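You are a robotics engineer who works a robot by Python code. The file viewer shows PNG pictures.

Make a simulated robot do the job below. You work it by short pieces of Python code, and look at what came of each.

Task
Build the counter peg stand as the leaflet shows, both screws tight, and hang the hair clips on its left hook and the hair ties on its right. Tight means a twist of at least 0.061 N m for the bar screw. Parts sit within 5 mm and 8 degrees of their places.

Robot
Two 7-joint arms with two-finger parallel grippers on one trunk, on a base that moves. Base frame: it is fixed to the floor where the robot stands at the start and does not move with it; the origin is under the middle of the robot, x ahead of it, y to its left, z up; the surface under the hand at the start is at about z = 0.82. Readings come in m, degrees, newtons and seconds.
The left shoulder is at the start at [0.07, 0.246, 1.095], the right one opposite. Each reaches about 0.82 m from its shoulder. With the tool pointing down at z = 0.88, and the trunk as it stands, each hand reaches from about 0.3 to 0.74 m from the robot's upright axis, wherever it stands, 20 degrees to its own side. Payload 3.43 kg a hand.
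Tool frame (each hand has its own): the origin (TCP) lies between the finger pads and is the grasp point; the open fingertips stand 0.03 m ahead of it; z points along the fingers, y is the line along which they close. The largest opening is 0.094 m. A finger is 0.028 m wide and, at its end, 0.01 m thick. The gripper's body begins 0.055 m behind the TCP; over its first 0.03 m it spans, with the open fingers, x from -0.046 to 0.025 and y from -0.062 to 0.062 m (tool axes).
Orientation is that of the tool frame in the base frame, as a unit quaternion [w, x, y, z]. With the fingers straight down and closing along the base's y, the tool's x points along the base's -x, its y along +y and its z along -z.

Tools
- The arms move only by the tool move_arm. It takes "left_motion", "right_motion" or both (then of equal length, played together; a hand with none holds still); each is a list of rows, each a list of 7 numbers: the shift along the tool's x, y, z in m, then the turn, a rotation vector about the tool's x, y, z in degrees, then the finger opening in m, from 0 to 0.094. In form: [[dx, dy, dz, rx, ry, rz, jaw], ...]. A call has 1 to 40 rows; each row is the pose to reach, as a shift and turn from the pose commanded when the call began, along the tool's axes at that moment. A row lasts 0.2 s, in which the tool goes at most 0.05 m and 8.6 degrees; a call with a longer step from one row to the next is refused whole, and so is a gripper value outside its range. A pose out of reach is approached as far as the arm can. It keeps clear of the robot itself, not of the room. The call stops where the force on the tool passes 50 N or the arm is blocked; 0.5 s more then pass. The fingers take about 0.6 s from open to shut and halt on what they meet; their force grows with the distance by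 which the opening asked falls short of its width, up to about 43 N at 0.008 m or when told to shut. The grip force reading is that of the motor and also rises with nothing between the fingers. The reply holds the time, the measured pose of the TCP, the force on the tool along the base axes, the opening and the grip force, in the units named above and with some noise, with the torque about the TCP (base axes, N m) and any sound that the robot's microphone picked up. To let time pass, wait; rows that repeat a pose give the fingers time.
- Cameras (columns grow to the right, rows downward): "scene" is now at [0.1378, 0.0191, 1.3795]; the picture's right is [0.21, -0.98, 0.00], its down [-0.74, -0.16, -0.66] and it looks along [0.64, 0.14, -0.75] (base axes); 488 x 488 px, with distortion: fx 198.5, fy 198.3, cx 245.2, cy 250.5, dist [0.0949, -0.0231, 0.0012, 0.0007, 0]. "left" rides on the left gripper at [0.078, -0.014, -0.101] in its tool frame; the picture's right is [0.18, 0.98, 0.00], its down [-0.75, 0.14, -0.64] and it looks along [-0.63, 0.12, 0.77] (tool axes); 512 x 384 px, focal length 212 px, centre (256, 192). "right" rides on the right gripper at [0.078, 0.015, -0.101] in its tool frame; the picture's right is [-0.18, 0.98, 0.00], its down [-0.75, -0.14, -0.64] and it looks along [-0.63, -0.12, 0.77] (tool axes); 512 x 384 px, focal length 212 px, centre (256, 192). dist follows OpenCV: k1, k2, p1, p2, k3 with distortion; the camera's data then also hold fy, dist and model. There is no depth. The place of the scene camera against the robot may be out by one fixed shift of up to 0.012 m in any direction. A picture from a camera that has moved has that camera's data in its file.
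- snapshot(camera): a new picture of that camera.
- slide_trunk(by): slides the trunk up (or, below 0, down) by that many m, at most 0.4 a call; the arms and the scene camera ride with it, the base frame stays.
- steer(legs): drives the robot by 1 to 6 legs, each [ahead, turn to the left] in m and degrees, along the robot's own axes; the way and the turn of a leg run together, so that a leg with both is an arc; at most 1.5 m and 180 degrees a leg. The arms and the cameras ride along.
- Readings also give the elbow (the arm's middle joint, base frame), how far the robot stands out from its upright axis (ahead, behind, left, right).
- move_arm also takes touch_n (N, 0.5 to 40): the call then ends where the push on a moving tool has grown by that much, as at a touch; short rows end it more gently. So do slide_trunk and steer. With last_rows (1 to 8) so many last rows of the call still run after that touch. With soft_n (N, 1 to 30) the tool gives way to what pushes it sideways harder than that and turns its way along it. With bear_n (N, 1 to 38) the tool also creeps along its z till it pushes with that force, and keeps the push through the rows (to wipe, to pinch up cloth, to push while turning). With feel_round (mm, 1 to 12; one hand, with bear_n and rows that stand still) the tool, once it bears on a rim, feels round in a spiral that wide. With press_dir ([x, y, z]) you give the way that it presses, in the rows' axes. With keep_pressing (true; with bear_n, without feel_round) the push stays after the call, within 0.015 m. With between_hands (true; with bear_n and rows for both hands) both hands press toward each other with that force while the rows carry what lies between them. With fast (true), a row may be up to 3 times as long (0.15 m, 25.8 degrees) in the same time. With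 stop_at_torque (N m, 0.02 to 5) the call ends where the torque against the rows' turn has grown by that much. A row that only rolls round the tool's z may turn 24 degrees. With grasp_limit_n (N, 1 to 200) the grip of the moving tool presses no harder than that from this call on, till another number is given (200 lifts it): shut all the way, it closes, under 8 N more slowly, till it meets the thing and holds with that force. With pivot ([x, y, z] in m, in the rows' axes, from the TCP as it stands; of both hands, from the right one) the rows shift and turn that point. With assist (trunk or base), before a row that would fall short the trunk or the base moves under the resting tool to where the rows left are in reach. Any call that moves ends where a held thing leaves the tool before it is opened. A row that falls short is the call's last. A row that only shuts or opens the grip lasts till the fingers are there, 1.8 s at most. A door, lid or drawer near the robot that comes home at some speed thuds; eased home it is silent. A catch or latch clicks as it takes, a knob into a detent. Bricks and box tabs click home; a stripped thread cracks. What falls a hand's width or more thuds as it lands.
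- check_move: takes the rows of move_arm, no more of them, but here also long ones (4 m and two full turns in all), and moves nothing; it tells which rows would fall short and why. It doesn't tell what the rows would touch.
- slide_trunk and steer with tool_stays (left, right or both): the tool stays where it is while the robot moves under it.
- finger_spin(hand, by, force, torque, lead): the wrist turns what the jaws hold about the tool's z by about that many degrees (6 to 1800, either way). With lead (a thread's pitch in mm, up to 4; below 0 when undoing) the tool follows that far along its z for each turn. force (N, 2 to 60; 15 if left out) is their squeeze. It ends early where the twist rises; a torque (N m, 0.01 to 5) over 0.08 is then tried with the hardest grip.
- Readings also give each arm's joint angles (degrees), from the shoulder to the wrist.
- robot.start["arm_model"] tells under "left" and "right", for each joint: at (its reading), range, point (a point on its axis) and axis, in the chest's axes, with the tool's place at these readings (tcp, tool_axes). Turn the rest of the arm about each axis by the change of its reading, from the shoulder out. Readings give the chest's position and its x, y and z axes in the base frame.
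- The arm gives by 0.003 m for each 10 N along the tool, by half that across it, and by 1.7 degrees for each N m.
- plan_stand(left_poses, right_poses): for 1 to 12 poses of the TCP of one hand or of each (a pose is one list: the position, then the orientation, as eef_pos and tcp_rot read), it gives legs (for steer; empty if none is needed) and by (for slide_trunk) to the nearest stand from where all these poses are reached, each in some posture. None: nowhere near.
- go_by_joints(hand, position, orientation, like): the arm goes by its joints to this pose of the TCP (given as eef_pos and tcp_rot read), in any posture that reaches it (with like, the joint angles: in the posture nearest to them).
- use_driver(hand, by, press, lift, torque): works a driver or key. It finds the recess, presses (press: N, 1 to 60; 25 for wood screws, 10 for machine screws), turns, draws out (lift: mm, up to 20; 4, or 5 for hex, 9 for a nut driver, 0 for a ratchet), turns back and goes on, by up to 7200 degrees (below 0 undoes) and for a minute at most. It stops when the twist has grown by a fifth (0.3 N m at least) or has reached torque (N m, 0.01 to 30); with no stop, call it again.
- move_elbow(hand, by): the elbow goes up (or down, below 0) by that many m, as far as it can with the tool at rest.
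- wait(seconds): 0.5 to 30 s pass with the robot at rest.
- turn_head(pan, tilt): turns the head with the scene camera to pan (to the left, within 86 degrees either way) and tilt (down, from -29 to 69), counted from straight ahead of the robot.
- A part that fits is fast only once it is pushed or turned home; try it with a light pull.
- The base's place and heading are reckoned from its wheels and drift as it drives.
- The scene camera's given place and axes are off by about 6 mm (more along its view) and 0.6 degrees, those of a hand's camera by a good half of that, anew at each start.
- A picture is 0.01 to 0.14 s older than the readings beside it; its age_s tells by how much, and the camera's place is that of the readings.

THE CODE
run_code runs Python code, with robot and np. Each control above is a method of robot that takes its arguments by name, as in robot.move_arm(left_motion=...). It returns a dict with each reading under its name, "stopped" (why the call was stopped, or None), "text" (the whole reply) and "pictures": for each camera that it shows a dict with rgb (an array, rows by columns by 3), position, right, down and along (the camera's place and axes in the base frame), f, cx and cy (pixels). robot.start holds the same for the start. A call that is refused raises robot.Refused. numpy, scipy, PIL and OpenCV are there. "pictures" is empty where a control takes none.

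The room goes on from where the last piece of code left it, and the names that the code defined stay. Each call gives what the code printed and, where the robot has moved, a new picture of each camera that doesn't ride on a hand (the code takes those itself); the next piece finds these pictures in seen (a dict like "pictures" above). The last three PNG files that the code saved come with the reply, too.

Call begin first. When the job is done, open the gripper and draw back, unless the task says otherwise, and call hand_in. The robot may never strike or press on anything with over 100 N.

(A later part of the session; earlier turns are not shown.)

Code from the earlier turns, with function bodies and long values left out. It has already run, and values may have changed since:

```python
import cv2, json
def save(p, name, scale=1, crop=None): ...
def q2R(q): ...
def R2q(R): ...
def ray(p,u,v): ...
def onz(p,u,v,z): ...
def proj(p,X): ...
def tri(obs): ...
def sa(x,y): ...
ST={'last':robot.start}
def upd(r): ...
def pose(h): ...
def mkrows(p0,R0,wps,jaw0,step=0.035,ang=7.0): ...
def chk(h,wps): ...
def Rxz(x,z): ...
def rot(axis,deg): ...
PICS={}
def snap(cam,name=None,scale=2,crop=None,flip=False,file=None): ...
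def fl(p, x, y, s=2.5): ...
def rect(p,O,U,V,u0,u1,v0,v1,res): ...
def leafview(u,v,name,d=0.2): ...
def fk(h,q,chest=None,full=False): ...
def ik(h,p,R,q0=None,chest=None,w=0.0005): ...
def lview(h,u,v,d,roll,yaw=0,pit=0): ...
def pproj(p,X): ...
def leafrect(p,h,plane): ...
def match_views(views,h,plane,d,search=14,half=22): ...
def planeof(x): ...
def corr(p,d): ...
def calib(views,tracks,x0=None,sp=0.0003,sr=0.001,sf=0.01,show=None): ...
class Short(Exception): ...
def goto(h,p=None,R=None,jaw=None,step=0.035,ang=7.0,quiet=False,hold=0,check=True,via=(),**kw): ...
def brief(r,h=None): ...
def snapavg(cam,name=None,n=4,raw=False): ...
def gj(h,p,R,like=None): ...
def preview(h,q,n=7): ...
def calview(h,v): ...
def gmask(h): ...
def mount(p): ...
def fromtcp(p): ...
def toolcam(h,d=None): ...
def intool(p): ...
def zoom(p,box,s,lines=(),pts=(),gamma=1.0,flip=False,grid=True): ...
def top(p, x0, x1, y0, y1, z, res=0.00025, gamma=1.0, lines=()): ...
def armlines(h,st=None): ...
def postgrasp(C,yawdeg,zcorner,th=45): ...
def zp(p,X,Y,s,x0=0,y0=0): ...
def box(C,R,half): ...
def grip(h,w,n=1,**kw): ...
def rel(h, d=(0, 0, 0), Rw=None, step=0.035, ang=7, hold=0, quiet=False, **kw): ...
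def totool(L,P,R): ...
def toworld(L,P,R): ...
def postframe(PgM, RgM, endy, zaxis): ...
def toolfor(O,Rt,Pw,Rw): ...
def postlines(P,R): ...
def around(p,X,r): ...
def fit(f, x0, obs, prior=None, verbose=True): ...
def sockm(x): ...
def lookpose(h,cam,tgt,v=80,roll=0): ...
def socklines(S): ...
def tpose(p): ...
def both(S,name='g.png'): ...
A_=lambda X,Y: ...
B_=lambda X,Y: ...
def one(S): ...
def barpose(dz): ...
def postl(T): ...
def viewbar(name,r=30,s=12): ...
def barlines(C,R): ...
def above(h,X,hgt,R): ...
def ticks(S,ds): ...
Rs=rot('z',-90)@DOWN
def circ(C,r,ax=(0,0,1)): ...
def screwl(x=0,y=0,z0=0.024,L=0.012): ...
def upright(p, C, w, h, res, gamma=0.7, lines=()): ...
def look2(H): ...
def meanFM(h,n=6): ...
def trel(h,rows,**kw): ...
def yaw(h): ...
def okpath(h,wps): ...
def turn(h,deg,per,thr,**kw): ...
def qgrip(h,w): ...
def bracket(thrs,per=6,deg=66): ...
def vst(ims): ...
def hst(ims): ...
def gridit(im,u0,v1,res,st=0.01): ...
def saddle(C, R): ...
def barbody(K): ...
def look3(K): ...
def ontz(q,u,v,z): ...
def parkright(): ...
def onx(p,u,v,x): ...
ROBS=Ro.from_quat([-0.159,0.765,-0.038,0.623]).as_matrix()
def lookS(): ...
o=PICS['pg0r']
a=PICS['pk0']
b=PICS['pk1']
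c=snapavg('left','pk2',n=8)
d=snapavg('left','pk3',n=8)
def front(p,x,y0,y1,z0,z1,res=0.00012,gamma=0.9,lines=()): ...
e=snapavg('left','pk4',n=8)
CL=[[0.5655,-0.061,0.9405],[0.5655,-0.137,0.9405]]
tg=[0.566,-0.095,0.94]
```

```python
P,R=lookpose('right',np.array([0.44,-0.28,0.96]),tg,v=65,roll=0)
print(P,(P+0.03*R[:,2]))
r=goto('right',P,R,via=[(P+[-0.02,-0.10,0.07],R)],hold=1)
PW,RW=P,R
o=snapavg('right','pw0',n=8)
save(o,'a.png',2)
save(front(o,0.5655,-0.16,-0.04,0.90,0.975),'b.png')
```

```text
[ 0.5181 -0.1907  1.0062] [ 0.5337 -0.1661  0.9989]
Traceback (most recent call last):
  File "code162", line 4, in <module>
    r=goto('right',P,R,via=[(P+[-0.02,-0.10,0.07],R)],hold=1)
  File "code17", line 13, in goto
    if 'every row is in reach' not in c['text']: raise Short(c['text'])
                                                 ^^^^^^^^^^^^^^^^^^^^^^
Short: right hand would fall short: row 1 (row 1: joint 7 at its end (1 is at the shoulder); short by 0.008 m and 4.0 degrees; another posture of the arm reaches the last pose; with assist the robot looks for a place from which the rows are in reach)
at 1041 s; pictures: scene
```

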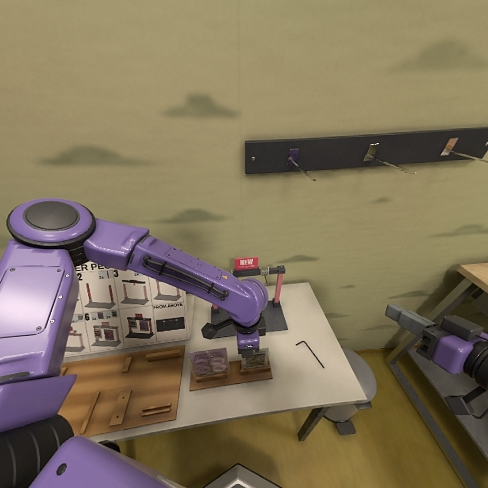

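```python
print(ST['last']['right_joint angles'])
r=goto('right',P,R,via=[([0.54,-0.30,1.10],ROBS),(P+[-0.01,-0.05,0.03],R)],hold=1)
PW,RW=P,R
o=snapavg('right','pw0',n=8)
save(o,'a.png',2)
save(front(o,0.5655,-0.16,-0.04,0.90,0.975),'b.png')
```

```text
[141.0, 91.7, 33.1, 135.8, 69.6, 19.4, -163.7]
right t 1043.8 pos [ 0.5188 -0.1902  1.0037] x [-0.133 -0.207 -0.969] z [ 0.522  0.817 -0.246] F [0.1, 1.1, -0.2] M [-0.01, 0.0, 0.04] w 0.0 g 31.7 J [63.2, 60.6, 87.7, 123.6, -25.4, -20.1, -84.4] elb [0.154, -0.5323, 1.1421]
at 1044 s; pictures: scene, a.png, b.png
```

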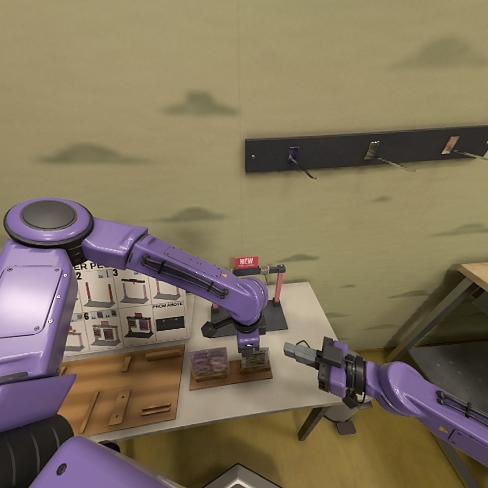

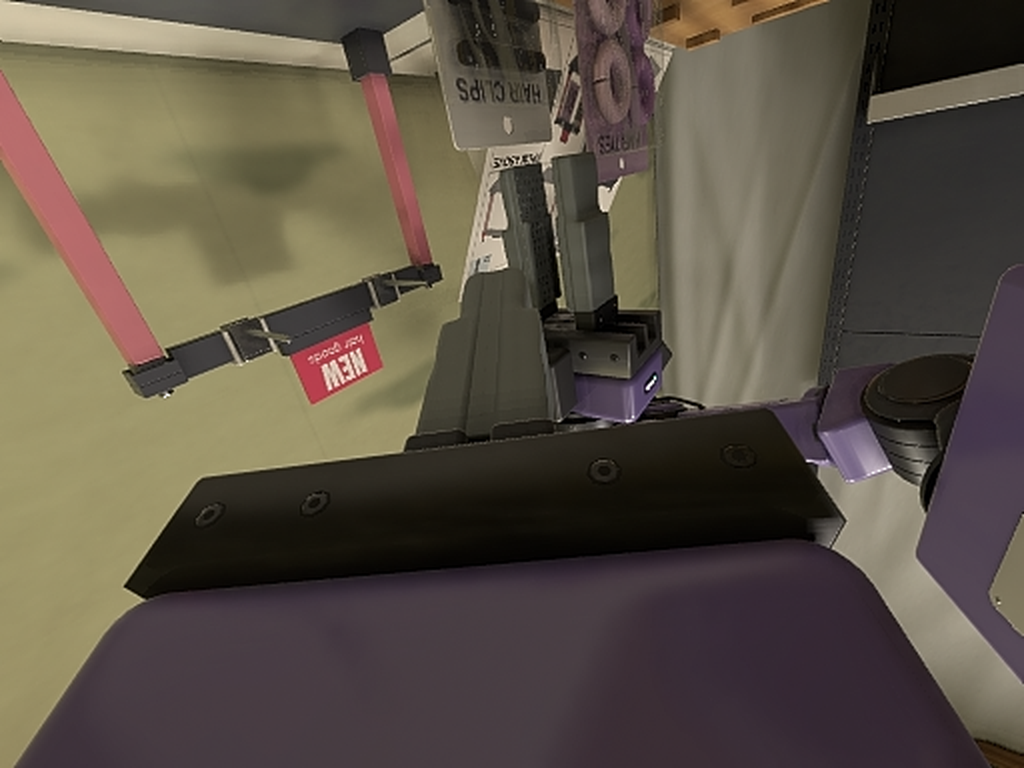

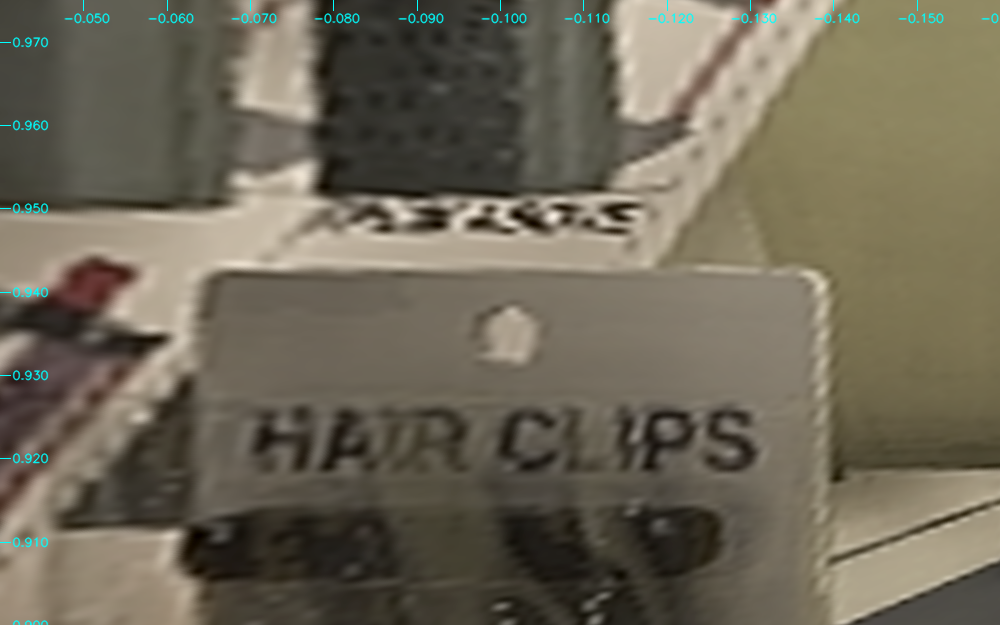

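```python
r=rel('left',[0.0005,0,-0.021],step=0.004,touch_n=3,hold=1)
grip('left',0.010)
o=snapavg('right','pw1',n=8); e=snapavg('left','pk5',n=8)
save(front(o,0.5655,-0.16,-0.04,0.90,0.975),'b.png')
save(zoom(e,(225,70,295,220),6.5,gamma=0.9),'a.png')
```

```text
left t 1045.5 pos [ 0.566  -0.0736  0.9605] x [0.    1.    0.001] z [-0.001  0.001 -1.   ] F [-0.2, -0.3, 0.9] M [0.01, 0.0, -0.01] w 0.0202 g 0.1 J [115.2, 35.7, 53.2, 124.3, -63.9, -72.1, 37.3] elb [0.6258, 0.2165, 1.308]
left t 1046.2 pos [ 0.5661 -0.0736  0.9604] x [0.    1.    0.001] z [-0.001  0.001 -1.   ] F [0.9, 1.1, 0.9] M [0.02, 0.0, -0.01] w 0.0108 g 0.0 J [115.1, 35.7, 53.1, 124.3, -63.9, -72.1, 37.2] elb [0.6258, 0.2165, 1.308]
   left_mean force : [-0.02, 0.01, 0.59]
   right_mean force : [0.11, -0.26, 0.28]
at 1046 s; pictures: scene, b.png, a.png
```

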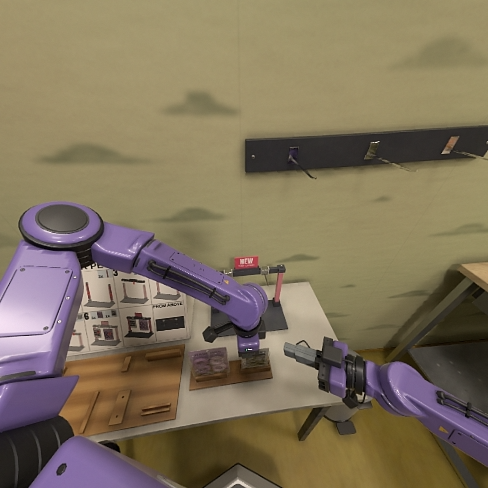

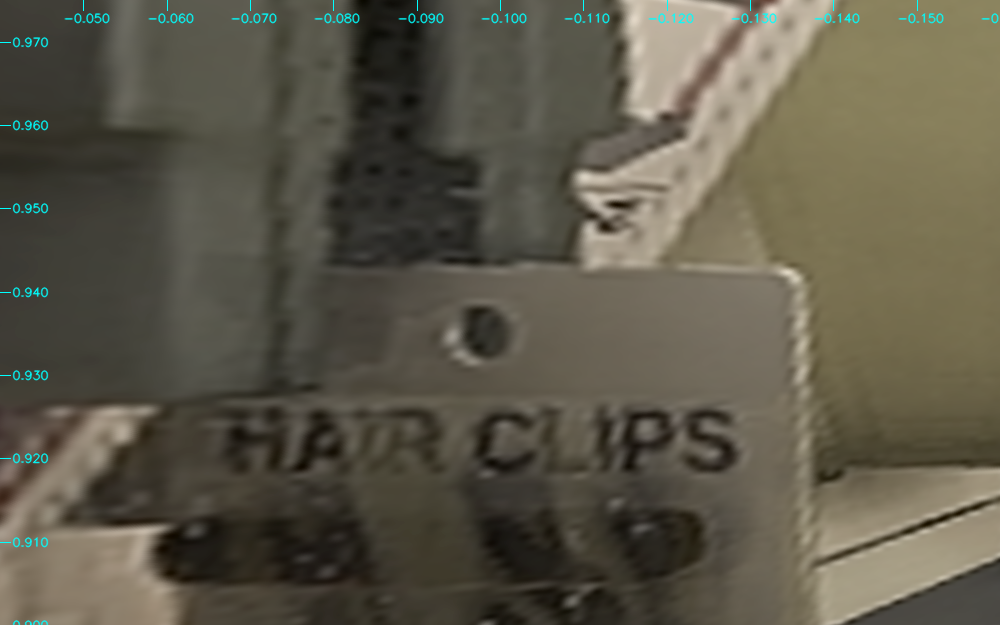

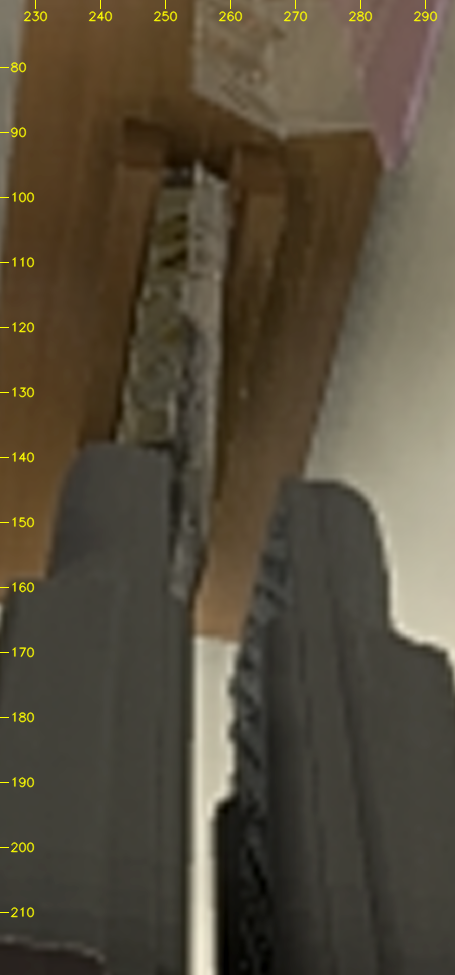

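```python
r=rel('left',[-0.0005,0,0.003],step=0.001,hold=2)
print(meanFM('left',2))
o=snapavg('right','pw2',n=8); e=snapavg('left','pk6',n=8)
save(front(o,0.5655,-0.16,-0.04,0.90,0.975),'b.png')
save(zoom(e,(225,70,295,220),6.5,gamma=0.9),'a.png')
```

```text
left t 1047.5 pos [ 0.5661 -0.0733  0.9644] x [-0.     1.    -0.001] z [-0.001 -0.001 -1.   ] F [-0.5, -0.1, 0.7] M [0.01, -0.02, 0.01] w 0.0108 g 0.1 J [115.7, 35.9, 53.2, 124.4, -63.3, -72.4, 37.0] elb [0.6256, 0.2179, 1.312]
   left_mean force : [-0.07, 0.65, 0.04]
   right_mean force : [-0.09, -0.28, -0.13]
(array([ 0.285, -0.06 , -0.025]), array([-0.02 , -0.02 ,  0.005]))
at 1049 s; pictures: scene, b.png, a.png
```

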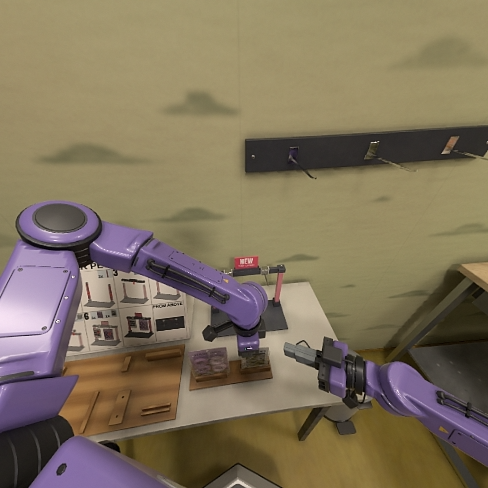

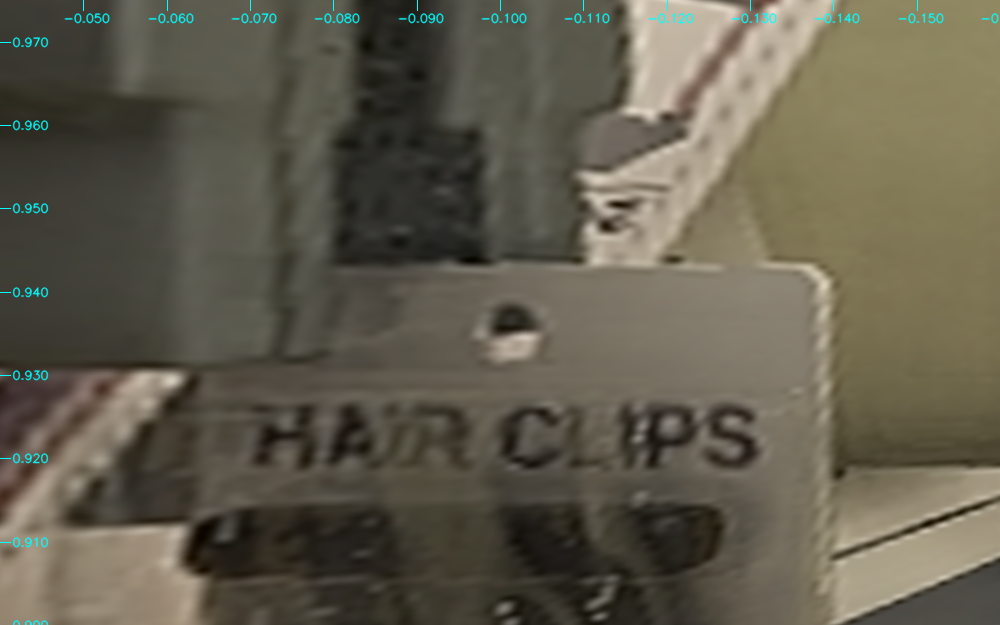

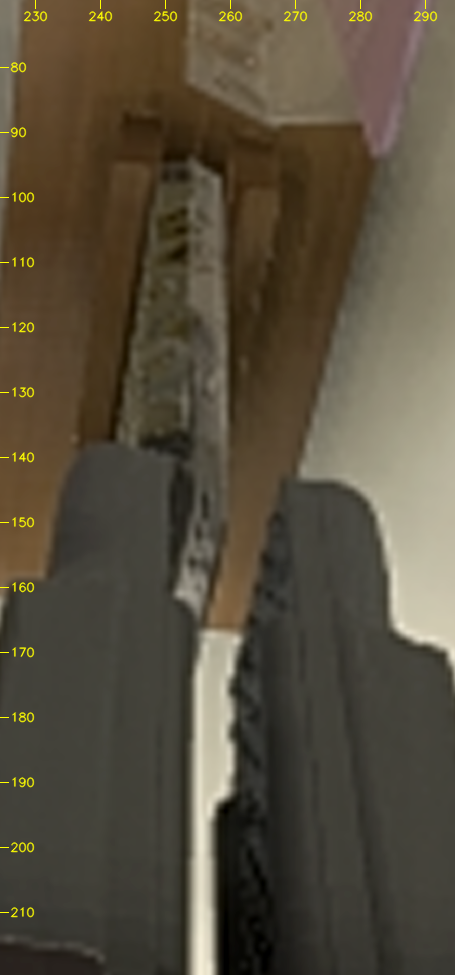

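```python
rel('left',[-0.0007,0,0],quiet=True)
grip('left',0.005); grip('left',0.0,n=2)
print(meanFM('left',2))
o=snapavg('right','pw3',n=8); e=snapavg('left','pk7',n=8)
save(front(o,0.5655,-0.16,-0.04,0.90,0.975),'b.png')
save(zoom(e,(225,70,295,220),6.5,gamma=0.9),'a.png')
```

```text
left t 1049.6 pos [ 0.5657 -0.0736  0.9643] x [0.    1.    0.001] z [-0.001  0.001 -1.   ] F [0.3, -0.5, -0.8] M [-0.02, -0.01, 0.0] w 0.0049 g 0.1 J [115.7, 35.8, 53.2, 124.5, -63.3, -72.3, 37.2] elb [0.6256, 0.2179, 1.312]
   left_mean force : [0.09, -0.1, -0.2]
   right_mean force : [-0.15, 0.08, 0.12]
left t 1050.4 pos [ 0.5648 -0.0741  0.9648] x [0. 1. 0.] z [ 0.  0. -1.] F [0.7, 0.9, 0.3] M [0.03, -0.04, -0.03] w 0.0 g 43.0 J [115.7, 35.7, 53.2, 124.6, -63.5, -72.3, 37.4] elb [0.6248, 0.2142, 1.3142]
   left_mean force : [0.27, -0.03, 0.24]
   right_mean force : [-0.03, 0.09, 0.25]
(array([0.46, 0.15, 0.03]), array([-0.005, -0.035,  0.   ]))
at 1051 s; pictures: scene, b.png, a.png
```

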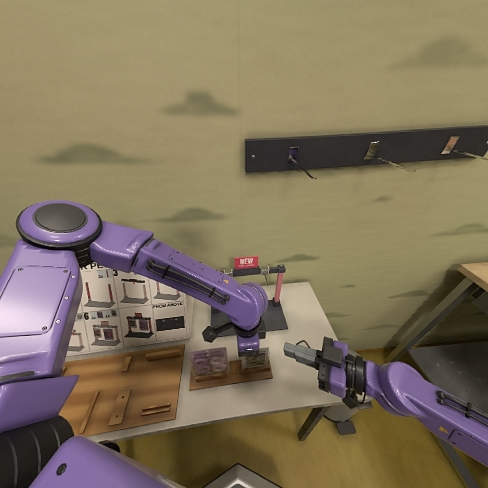

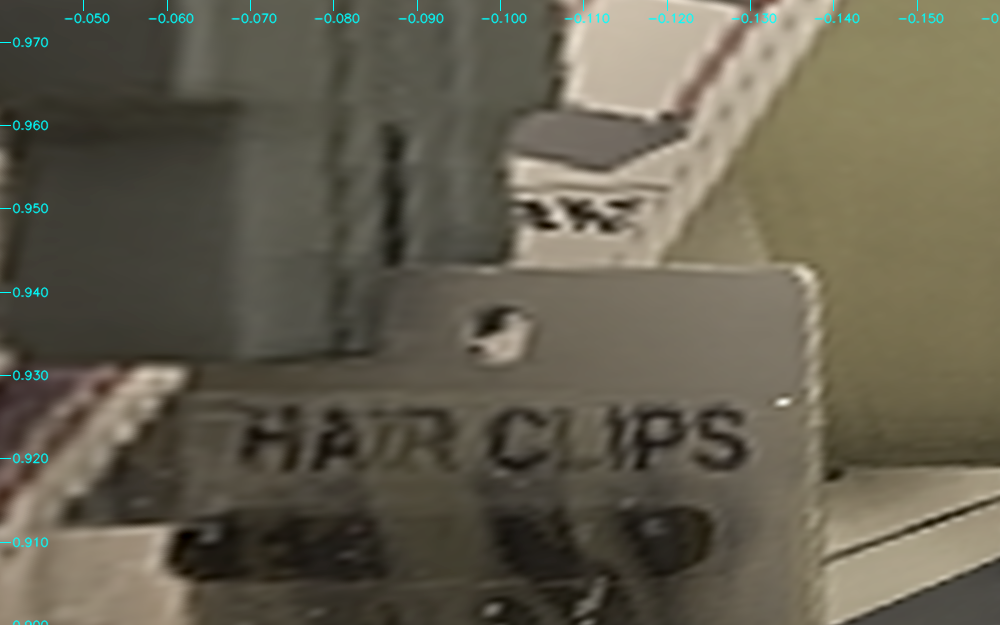

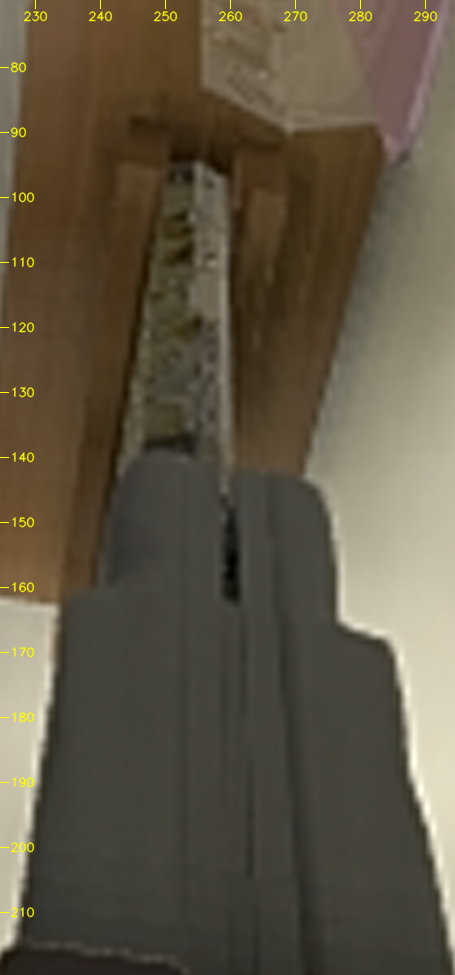

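```python
r=rel('left',[0,0,0.008],step=0.002,touch_n=4,hold=1)
print(meanFM('left',3))
o=snapavg('right','pw4',n=8)
save(front(o,0.5655,-0.16,-0.04,0.90,0.975),'b.png')
```

```text
left t 1052.9 pos [ 0.5655 -0.0738  0.9723] x [0.    1.    0.001] z [-0.001  0.001 -1.   ] F [-0.2, -0.2, 0.0] M [-0.01, -0.04, 0.01] w 0.0 g 42.9 J [116.8, 36.0, 53.5, 124.8, -61.9, -72.9, 37.0] elb [0.6234, 0.2209, 1.3112]
(array([-0.0933,  0.08  , -0.28  ]), array([-0.0033,  0.    ,  0.    ]))
at 1054 s; pictures: scene, b.png
```

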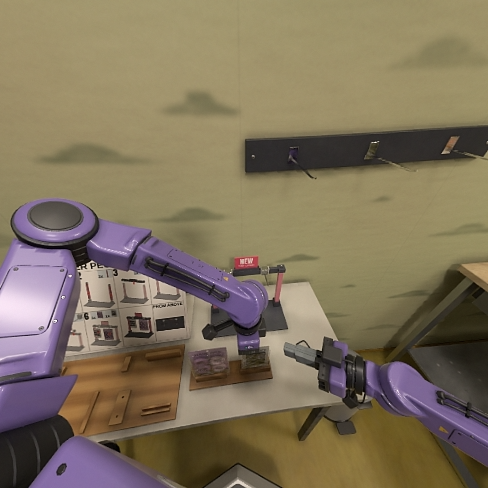

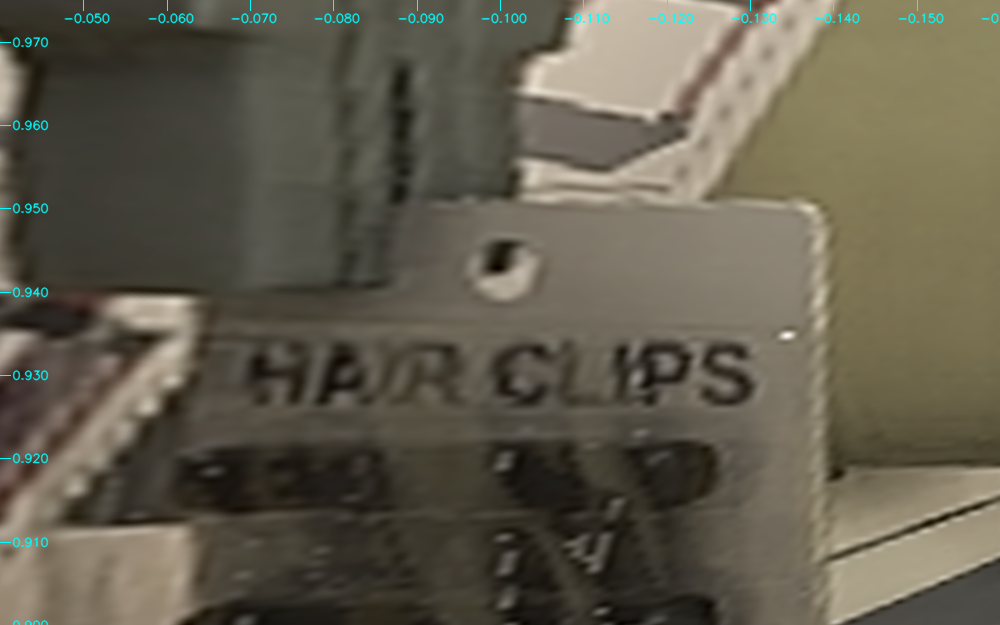

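```python
r=rel('left',[0,0,0.020],step=0.004,touch_n=4,hold=1)
robot.wait(seconds=3)
o=snapavg('right','pw5',n=8)
save(front(o,0.5655,-0.16,-0.04,0.92,0.995),'b.png'); save(o,'a.png',2)
```

```text
left t 1056.1 pos [ 0.5658 -0.0736  0.9917] x [0.    1.    0.001] z [-0.001  0.001 -1.   ] F [-0.1, 0.5, 0.3] M [0.01, -0.02, 0.02] w 0.0 g 42.7 J [119.8, 36.6, 54.4, 125.4, -57.9, -74.7, 36.4] elb [0.6153, 0.2229, 1.3252]
at 1059 s; pictures: scene, b.png, a.png
```

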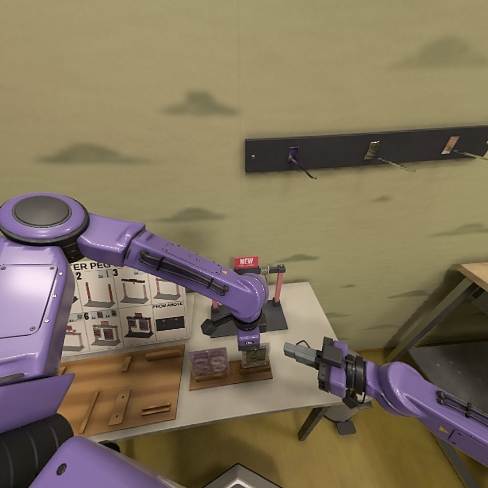

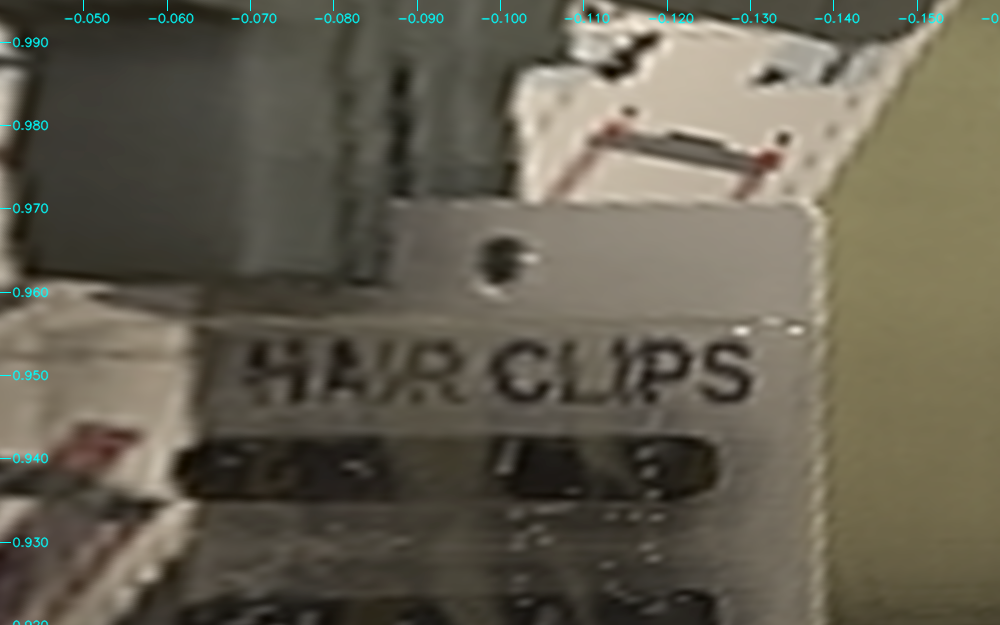

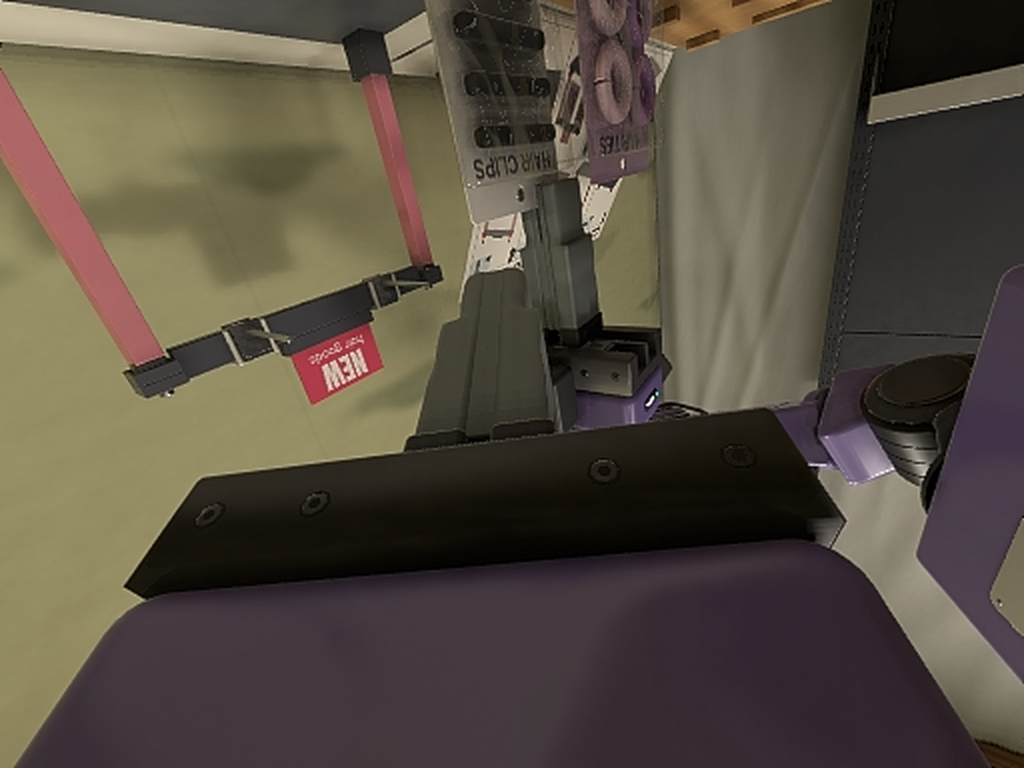

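```python
rel('right',[-0.01,-0.04,0.02],quiet=True)
rel('left',[0,0,0.057],step=0.02,quiet=True)
r=goto('left',[0.69,0.045,1.049],Rs,via=[([0.64,-0.074,1.049],Rs)],step=0.025)
for cam in ([0.51,-0.038,1.033],):
  for roll in (0,30,45,60):
    P,R=lookpose('right',np.array(cam),[0.714,-0.038,1.021],v=60,roll=roll)
    print(cam,roll,P.round(3),(P+0.03*R[:,2]).round(3),R[:,2].round(2),R[:,0].round(2))
    chk('right',[([0.56,-0.18,1.08],ROBS),(P,R)])
```

```text
left t 1063.7 pos [0.6881 0.0458 1.051 ] x [-0.     1.    -0.001] z [-0.001 -0.001 -1.   ] F [-0.5, 0.0, -0.7] M [0.02, 0.01, -0.01] w 0.0 g 42.6 J [128.6, 64.7, 50.4, 119.6, -49.5, -94.7, 13.5] elb [0.5768, 0.3588, 1.2997]
[0.51, -0.038, 1.033] 0 [ 0.625 -0.053  1.085] [ 0.655 -0.052  1.079] [ 0.98  0.03 -0.2 ] [-0.2  -0.   -0.98]
every row is in reach
[0.51, -0.038, 1.033] 30 [ 0.625 -0.08   1.07 ] [ 0.654 -0.077  1.065] [ 0.98  0.1  -0.16] [-0.19  0.49 -0.85]
every row is in reach
[0.51, -0.038, 1.033] 45 [ 0.624 -0.09   1.057] [ 0.653 -0.086  1.053] [ 0.98  0.12 -0.14] [-0.18  0.7  -0.69]
every row is in reach
[0.51, -0.038, 1.033] 60 [ 0.623 -0.096  1.043] [ 0.653 -0.092  1.04 ] [ 0.99  0.14 -0.1 ] [-0.17  0.86 -0.49]
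every row is in reach
at 1064 s; pictures: scene
```

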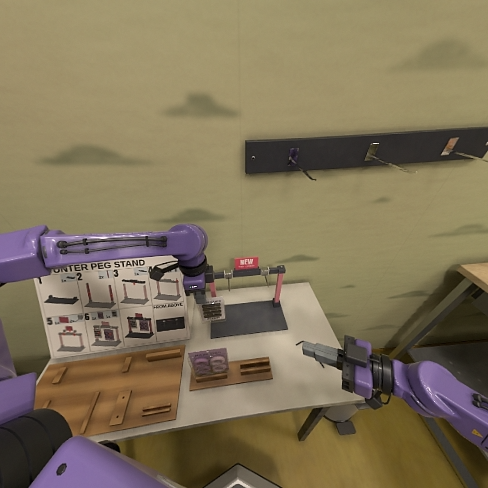

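```python
P,R=lookpose('right',np.array([0.51,-0.038,1.033]),[0.714,-0.038,1.021],v=60,roll=45)
r=goto('right',P,R,via=[([0.56,-0.18,1.08],ROBS)],hold=1)
o=snapavg('right','h0',n=10); print(o['position'])
save(o,'a.png',2)
save(vst([front(o,0.7143,-0.06,-0.016,1.008,1.034,res=0.00005),front(o,0.689,-0.003,0.041,1.008,1.034,res=0.00005)]),'b.png')
```

```text
right t 1067.4 pos [ 0.6232 -0.0916  1.0553] x [-0.181  0.697 -0.694] z [ 0.983  0.123 -0.134] F [0.7, -0.2, -0.3] M [-0.01, -0.01, 0.0] w 0.0 g 32.0 J [74.8, 18.2, 76.6, 120.2, -40.5, 83.8, -63.0] elb [0.3427, -0.4296, 1.1386]
[ 0.5113 -0.0393  1.0318]
at 1067 s; pictures: scene, a.png, b.png
```

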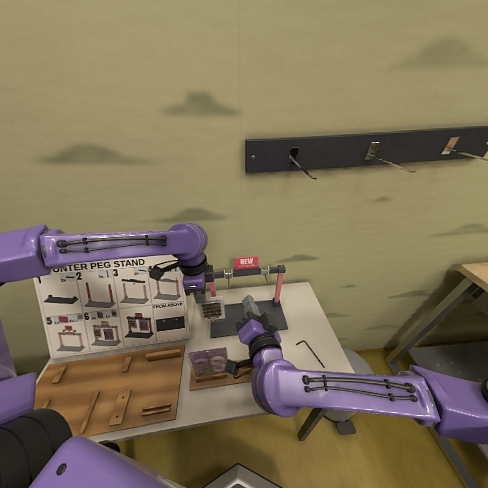

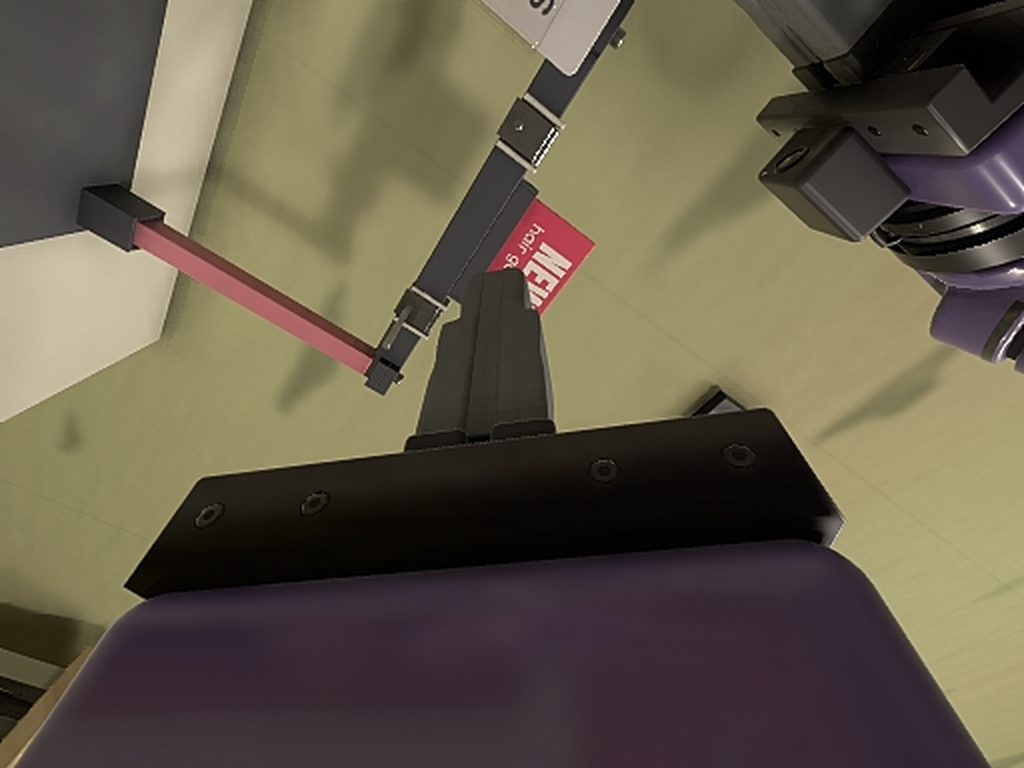

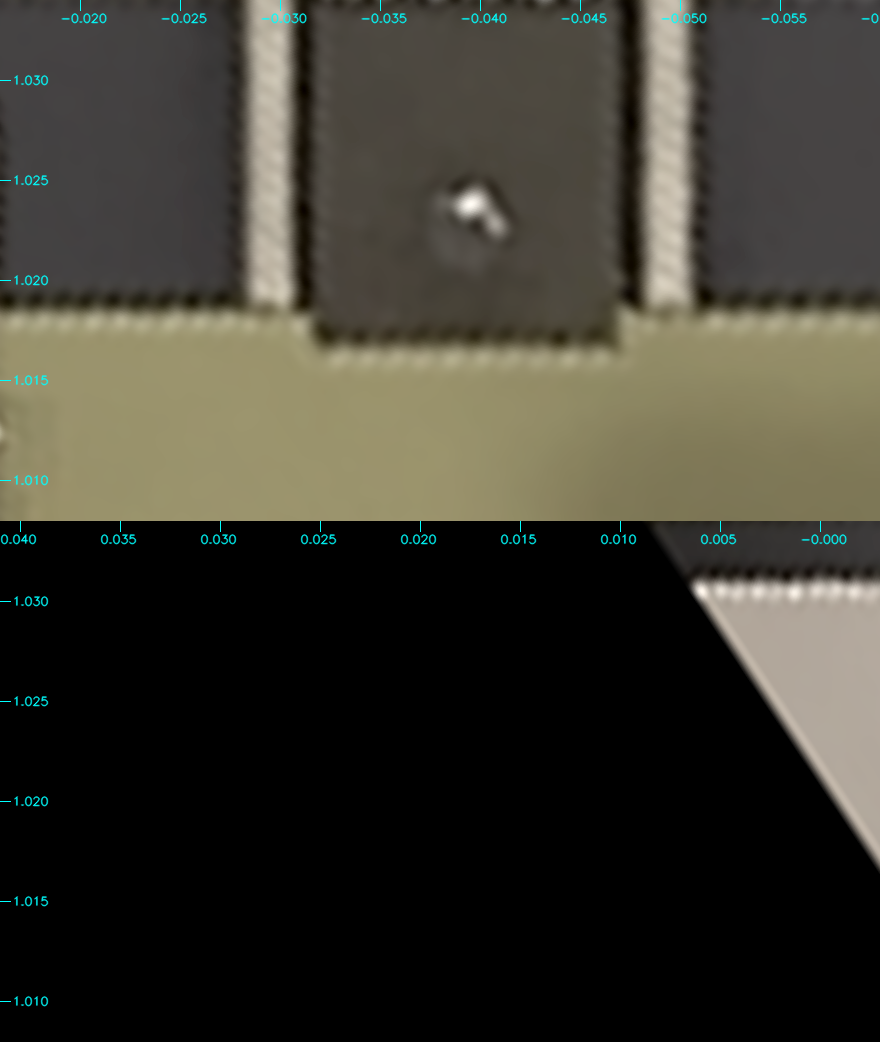

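```python
O0=PICS['h0']
def hv(name,xc,pc,w=0.022):
    o=snapavg('right',name,n=10); q=dict(O0); q['rgb']=o['rgb']
    # where the peg's tip is seen, on the card's plane
    cam=O0['position']; k=(xc-cam[0])/(pc[0]-cam[0]); c=cam+(np.array(pc)-cam)*k
    t=np.linspace(0,2*np.pi,40); ring=np.stack([0*t+xc,c[1]+0.002*np.cos(t),c[2]+0.002*np.sin(t)],1)
    A=front(q,xc,c[1]-w,c[1]+w,c[2]-0.012,c[2]+0.012,res=0.00005,lines=[ring]); B=front(q,xc,c[1]-w,c[1]+w,c[2]-0.012,c[2]+0.012,res=0.00005)
    save(vst([A,B]),'b.png')
    g0=cv2.cvtColor(O0['rgb'],cv2.COLOR_RGB2GRAY).astype(np.float32); g1=cv2.cvtColor(o['rgb'],cv2.COLOR_RGB2GRAY).astype(np.float32)
    x0,y0,x1,y1=REFBOX; print('ring centre',c.round(4),'camera shift px',cv2.phaseCorrelate(g0[y0:y1,x0:x1],g1[y0:y1,x0:x1],cv2.createHanningWindow((x1-x0,y1-y0),cv2.CV_32F))[0])
    return o
REFBOX=(150,140,214,204)
PEG=[0.7143,-0.0394,1.0228]
goto('left',[0.695,-0.012,1.049],Rs,step=0.02,quiet=True)
r=goto('left',[0.703,-0.012,1.049],Rs,step=0.004,hold=1,touch_n=3)
o=hv('h1',0.703,PEG); save(o,'a.png',2)
e=snapavg('left','hl1',n=8); save(zoom(e,(225,80,365,230),6,gamma=0.8),'c.png')
```

```text
left t 1069.8 pos [ 0.7043 -0.0121  1.0499] x [-0.003  1.     0.001] z [-0.004  0.001 -1.   ] F [-0.3, -0.1, 0.5] M [-0.01, 0.03, -0.02] w 0.0 g 42.7 J [123.1, 51.8, 54.4, 110.2, -47.0, -90.4, 13.6] elb [0.6022, 0.2987, 1.3165]
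ring centre [ 0.703  -0.0394  1.0233] camera shift px (-0.13319209949572297, -0.09156245813386477)
at 1070 s; pictures: scene, b.png, a.png, c.png
```

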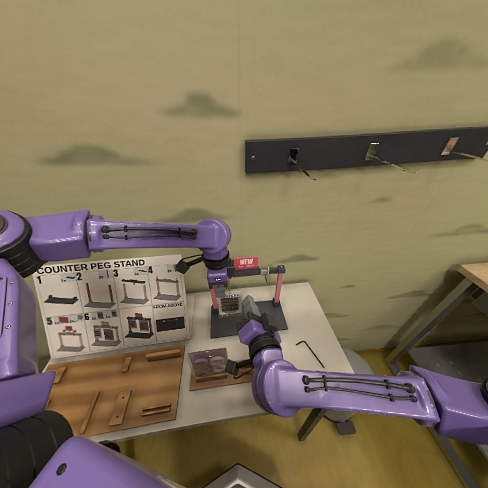

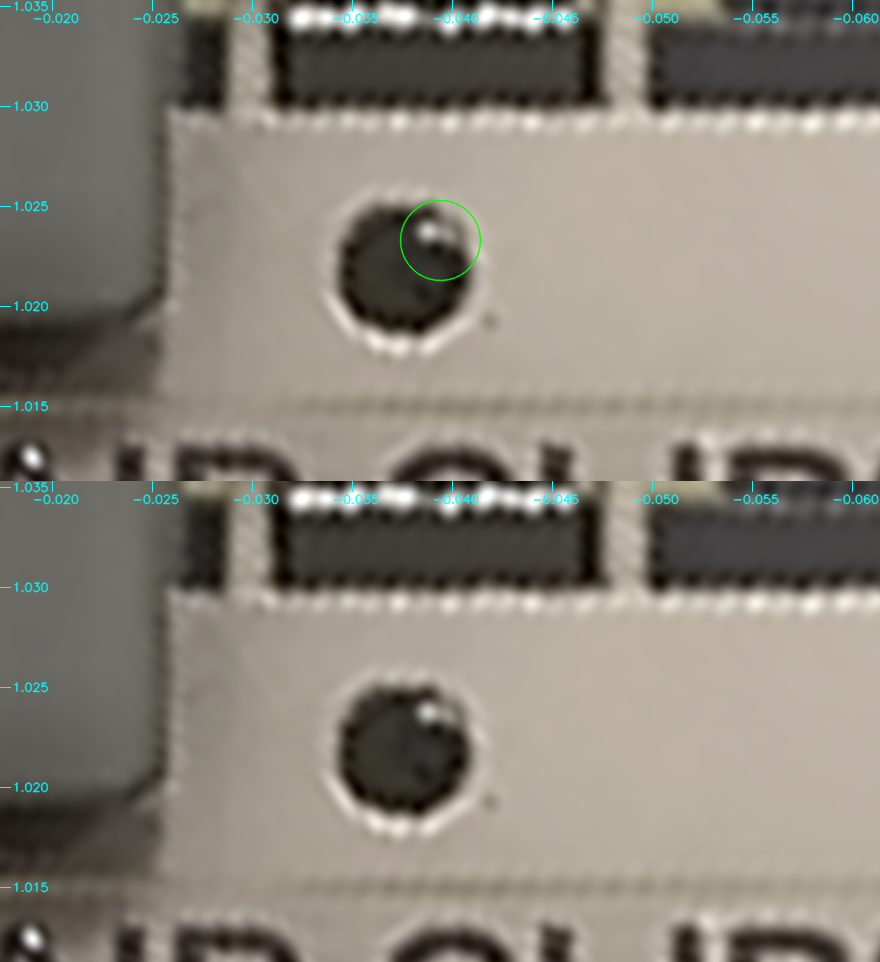

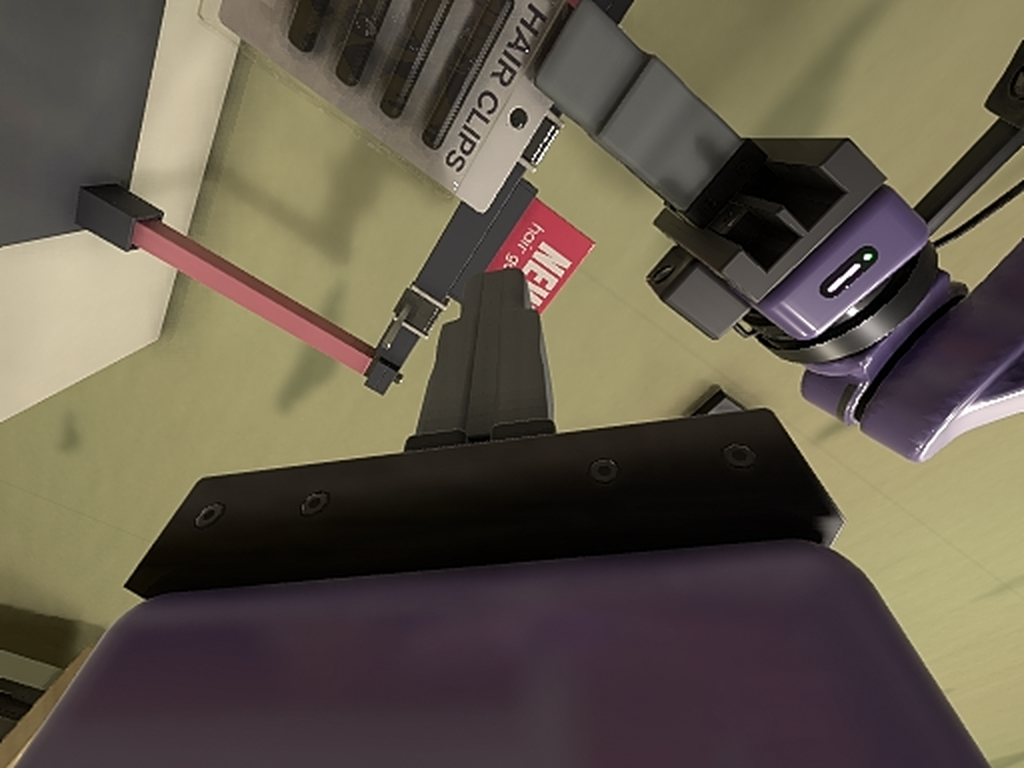

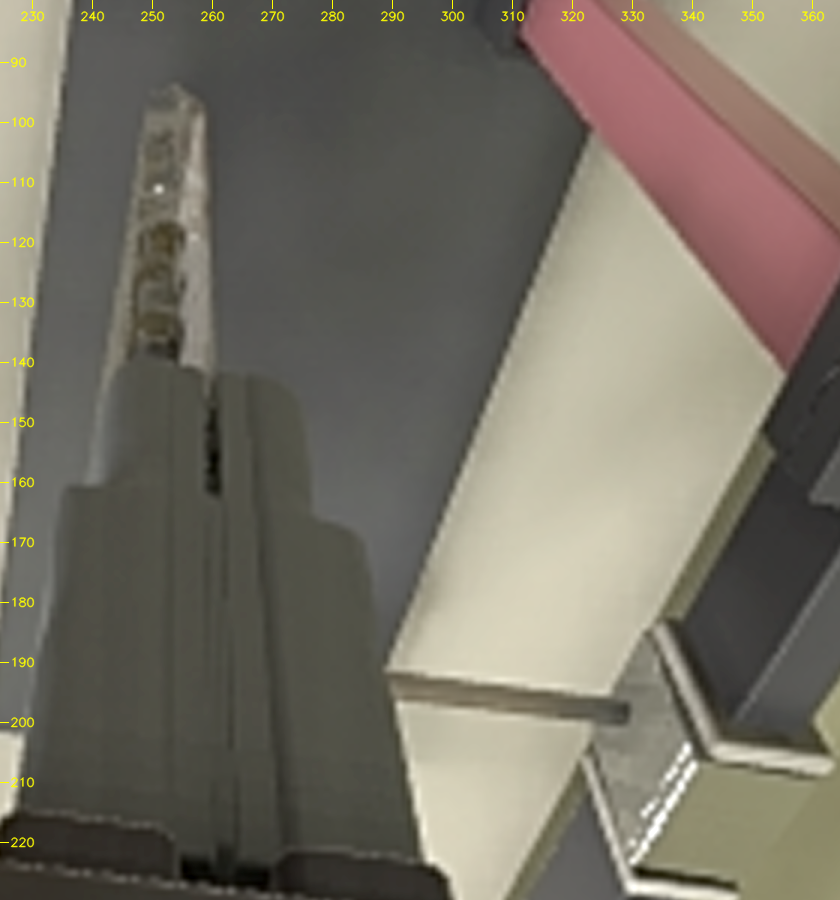

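```python
rel('left',[0,-0.0016,0.0014],quiet=True)
r=rel('left',[0.006,0,-0.0003],step=0.002,hold=1,touch_n=2)
o=hv('h2',0.709,PEG)
```

```text
left t 1071.8 pos [ 0.7082 -0.0125  1.0498] x [-0.003  1.     0.001] z [-0.004  0.001 -1.   ] F [0.5, 0.0, -0.1] M [0.04, -0.03, -0.02] w 0.0 g 42.5 J [122.8, 51.2, 54.5, 108.8, -46.6, -90.4, 12.8] elb [0.6066, 0.2962, 1.3142]
ring centre [ 0.709  -0.0394  1.023 ] camera shift px (-0.4206189794488253, -0.0744080752632641)
at 1072 s; pictures: scene, b.png
```

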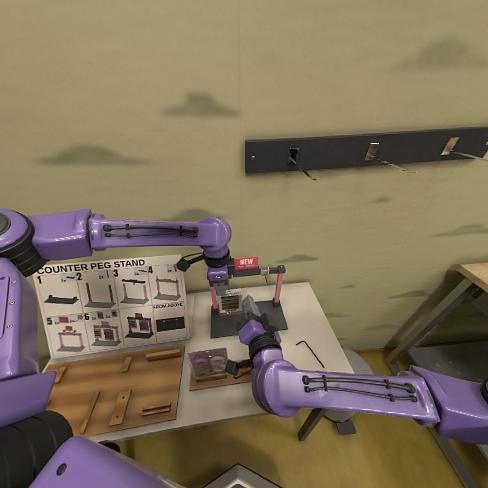

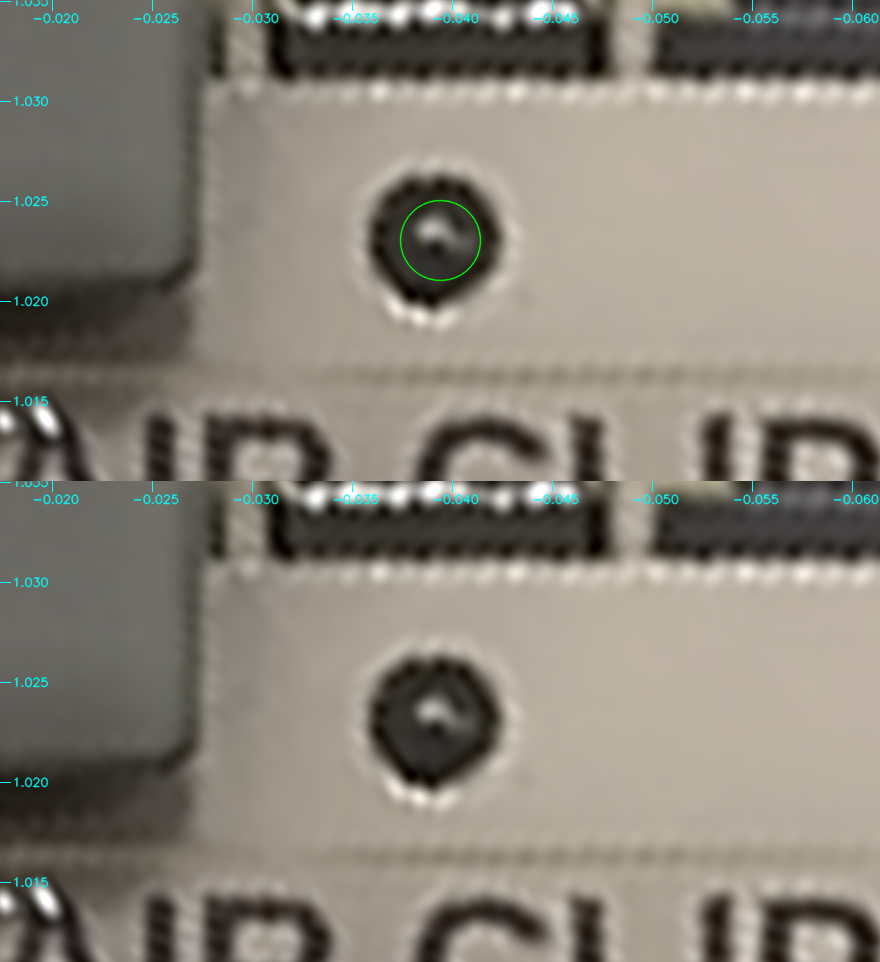

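```python
r=rel('left',[0.013,0,-0.0006],step=0.0015,hold=1,touch_n=2)
print(meanFM('left',2))
o=hv('h3',0.722,PEG)
e=snapavg('left','hl2',n=8); save(zoom(e,(205,80,345,230),6,gamma=0.8),'c.png')
```

```text
left t 1074.2 pos [ 0.7225 -0.013   1.0503] x [0.    1.    0.001] z [-0.004  0.001 -1.   ] F [0.0, 0.4, -0.8] M [0.0, 0.01, 0.03] w 0.0 g 42.6 J [122.2, 50.4, 54.5, 106.0, -46.1, -90.5, 10.8] elb [0.6035, 0.2929, 1.3143]
(array([-0.11 ,  0.09 , -0.195]), array([ 0.015, -0.015,  0.01 ]))
ring centre [ 0.722  -0.0394  1.0225] camera shift px (-0.31775191464549835, -0.11005954387222516)
at 1075 s; pictures: scene, b.png, c.png
```

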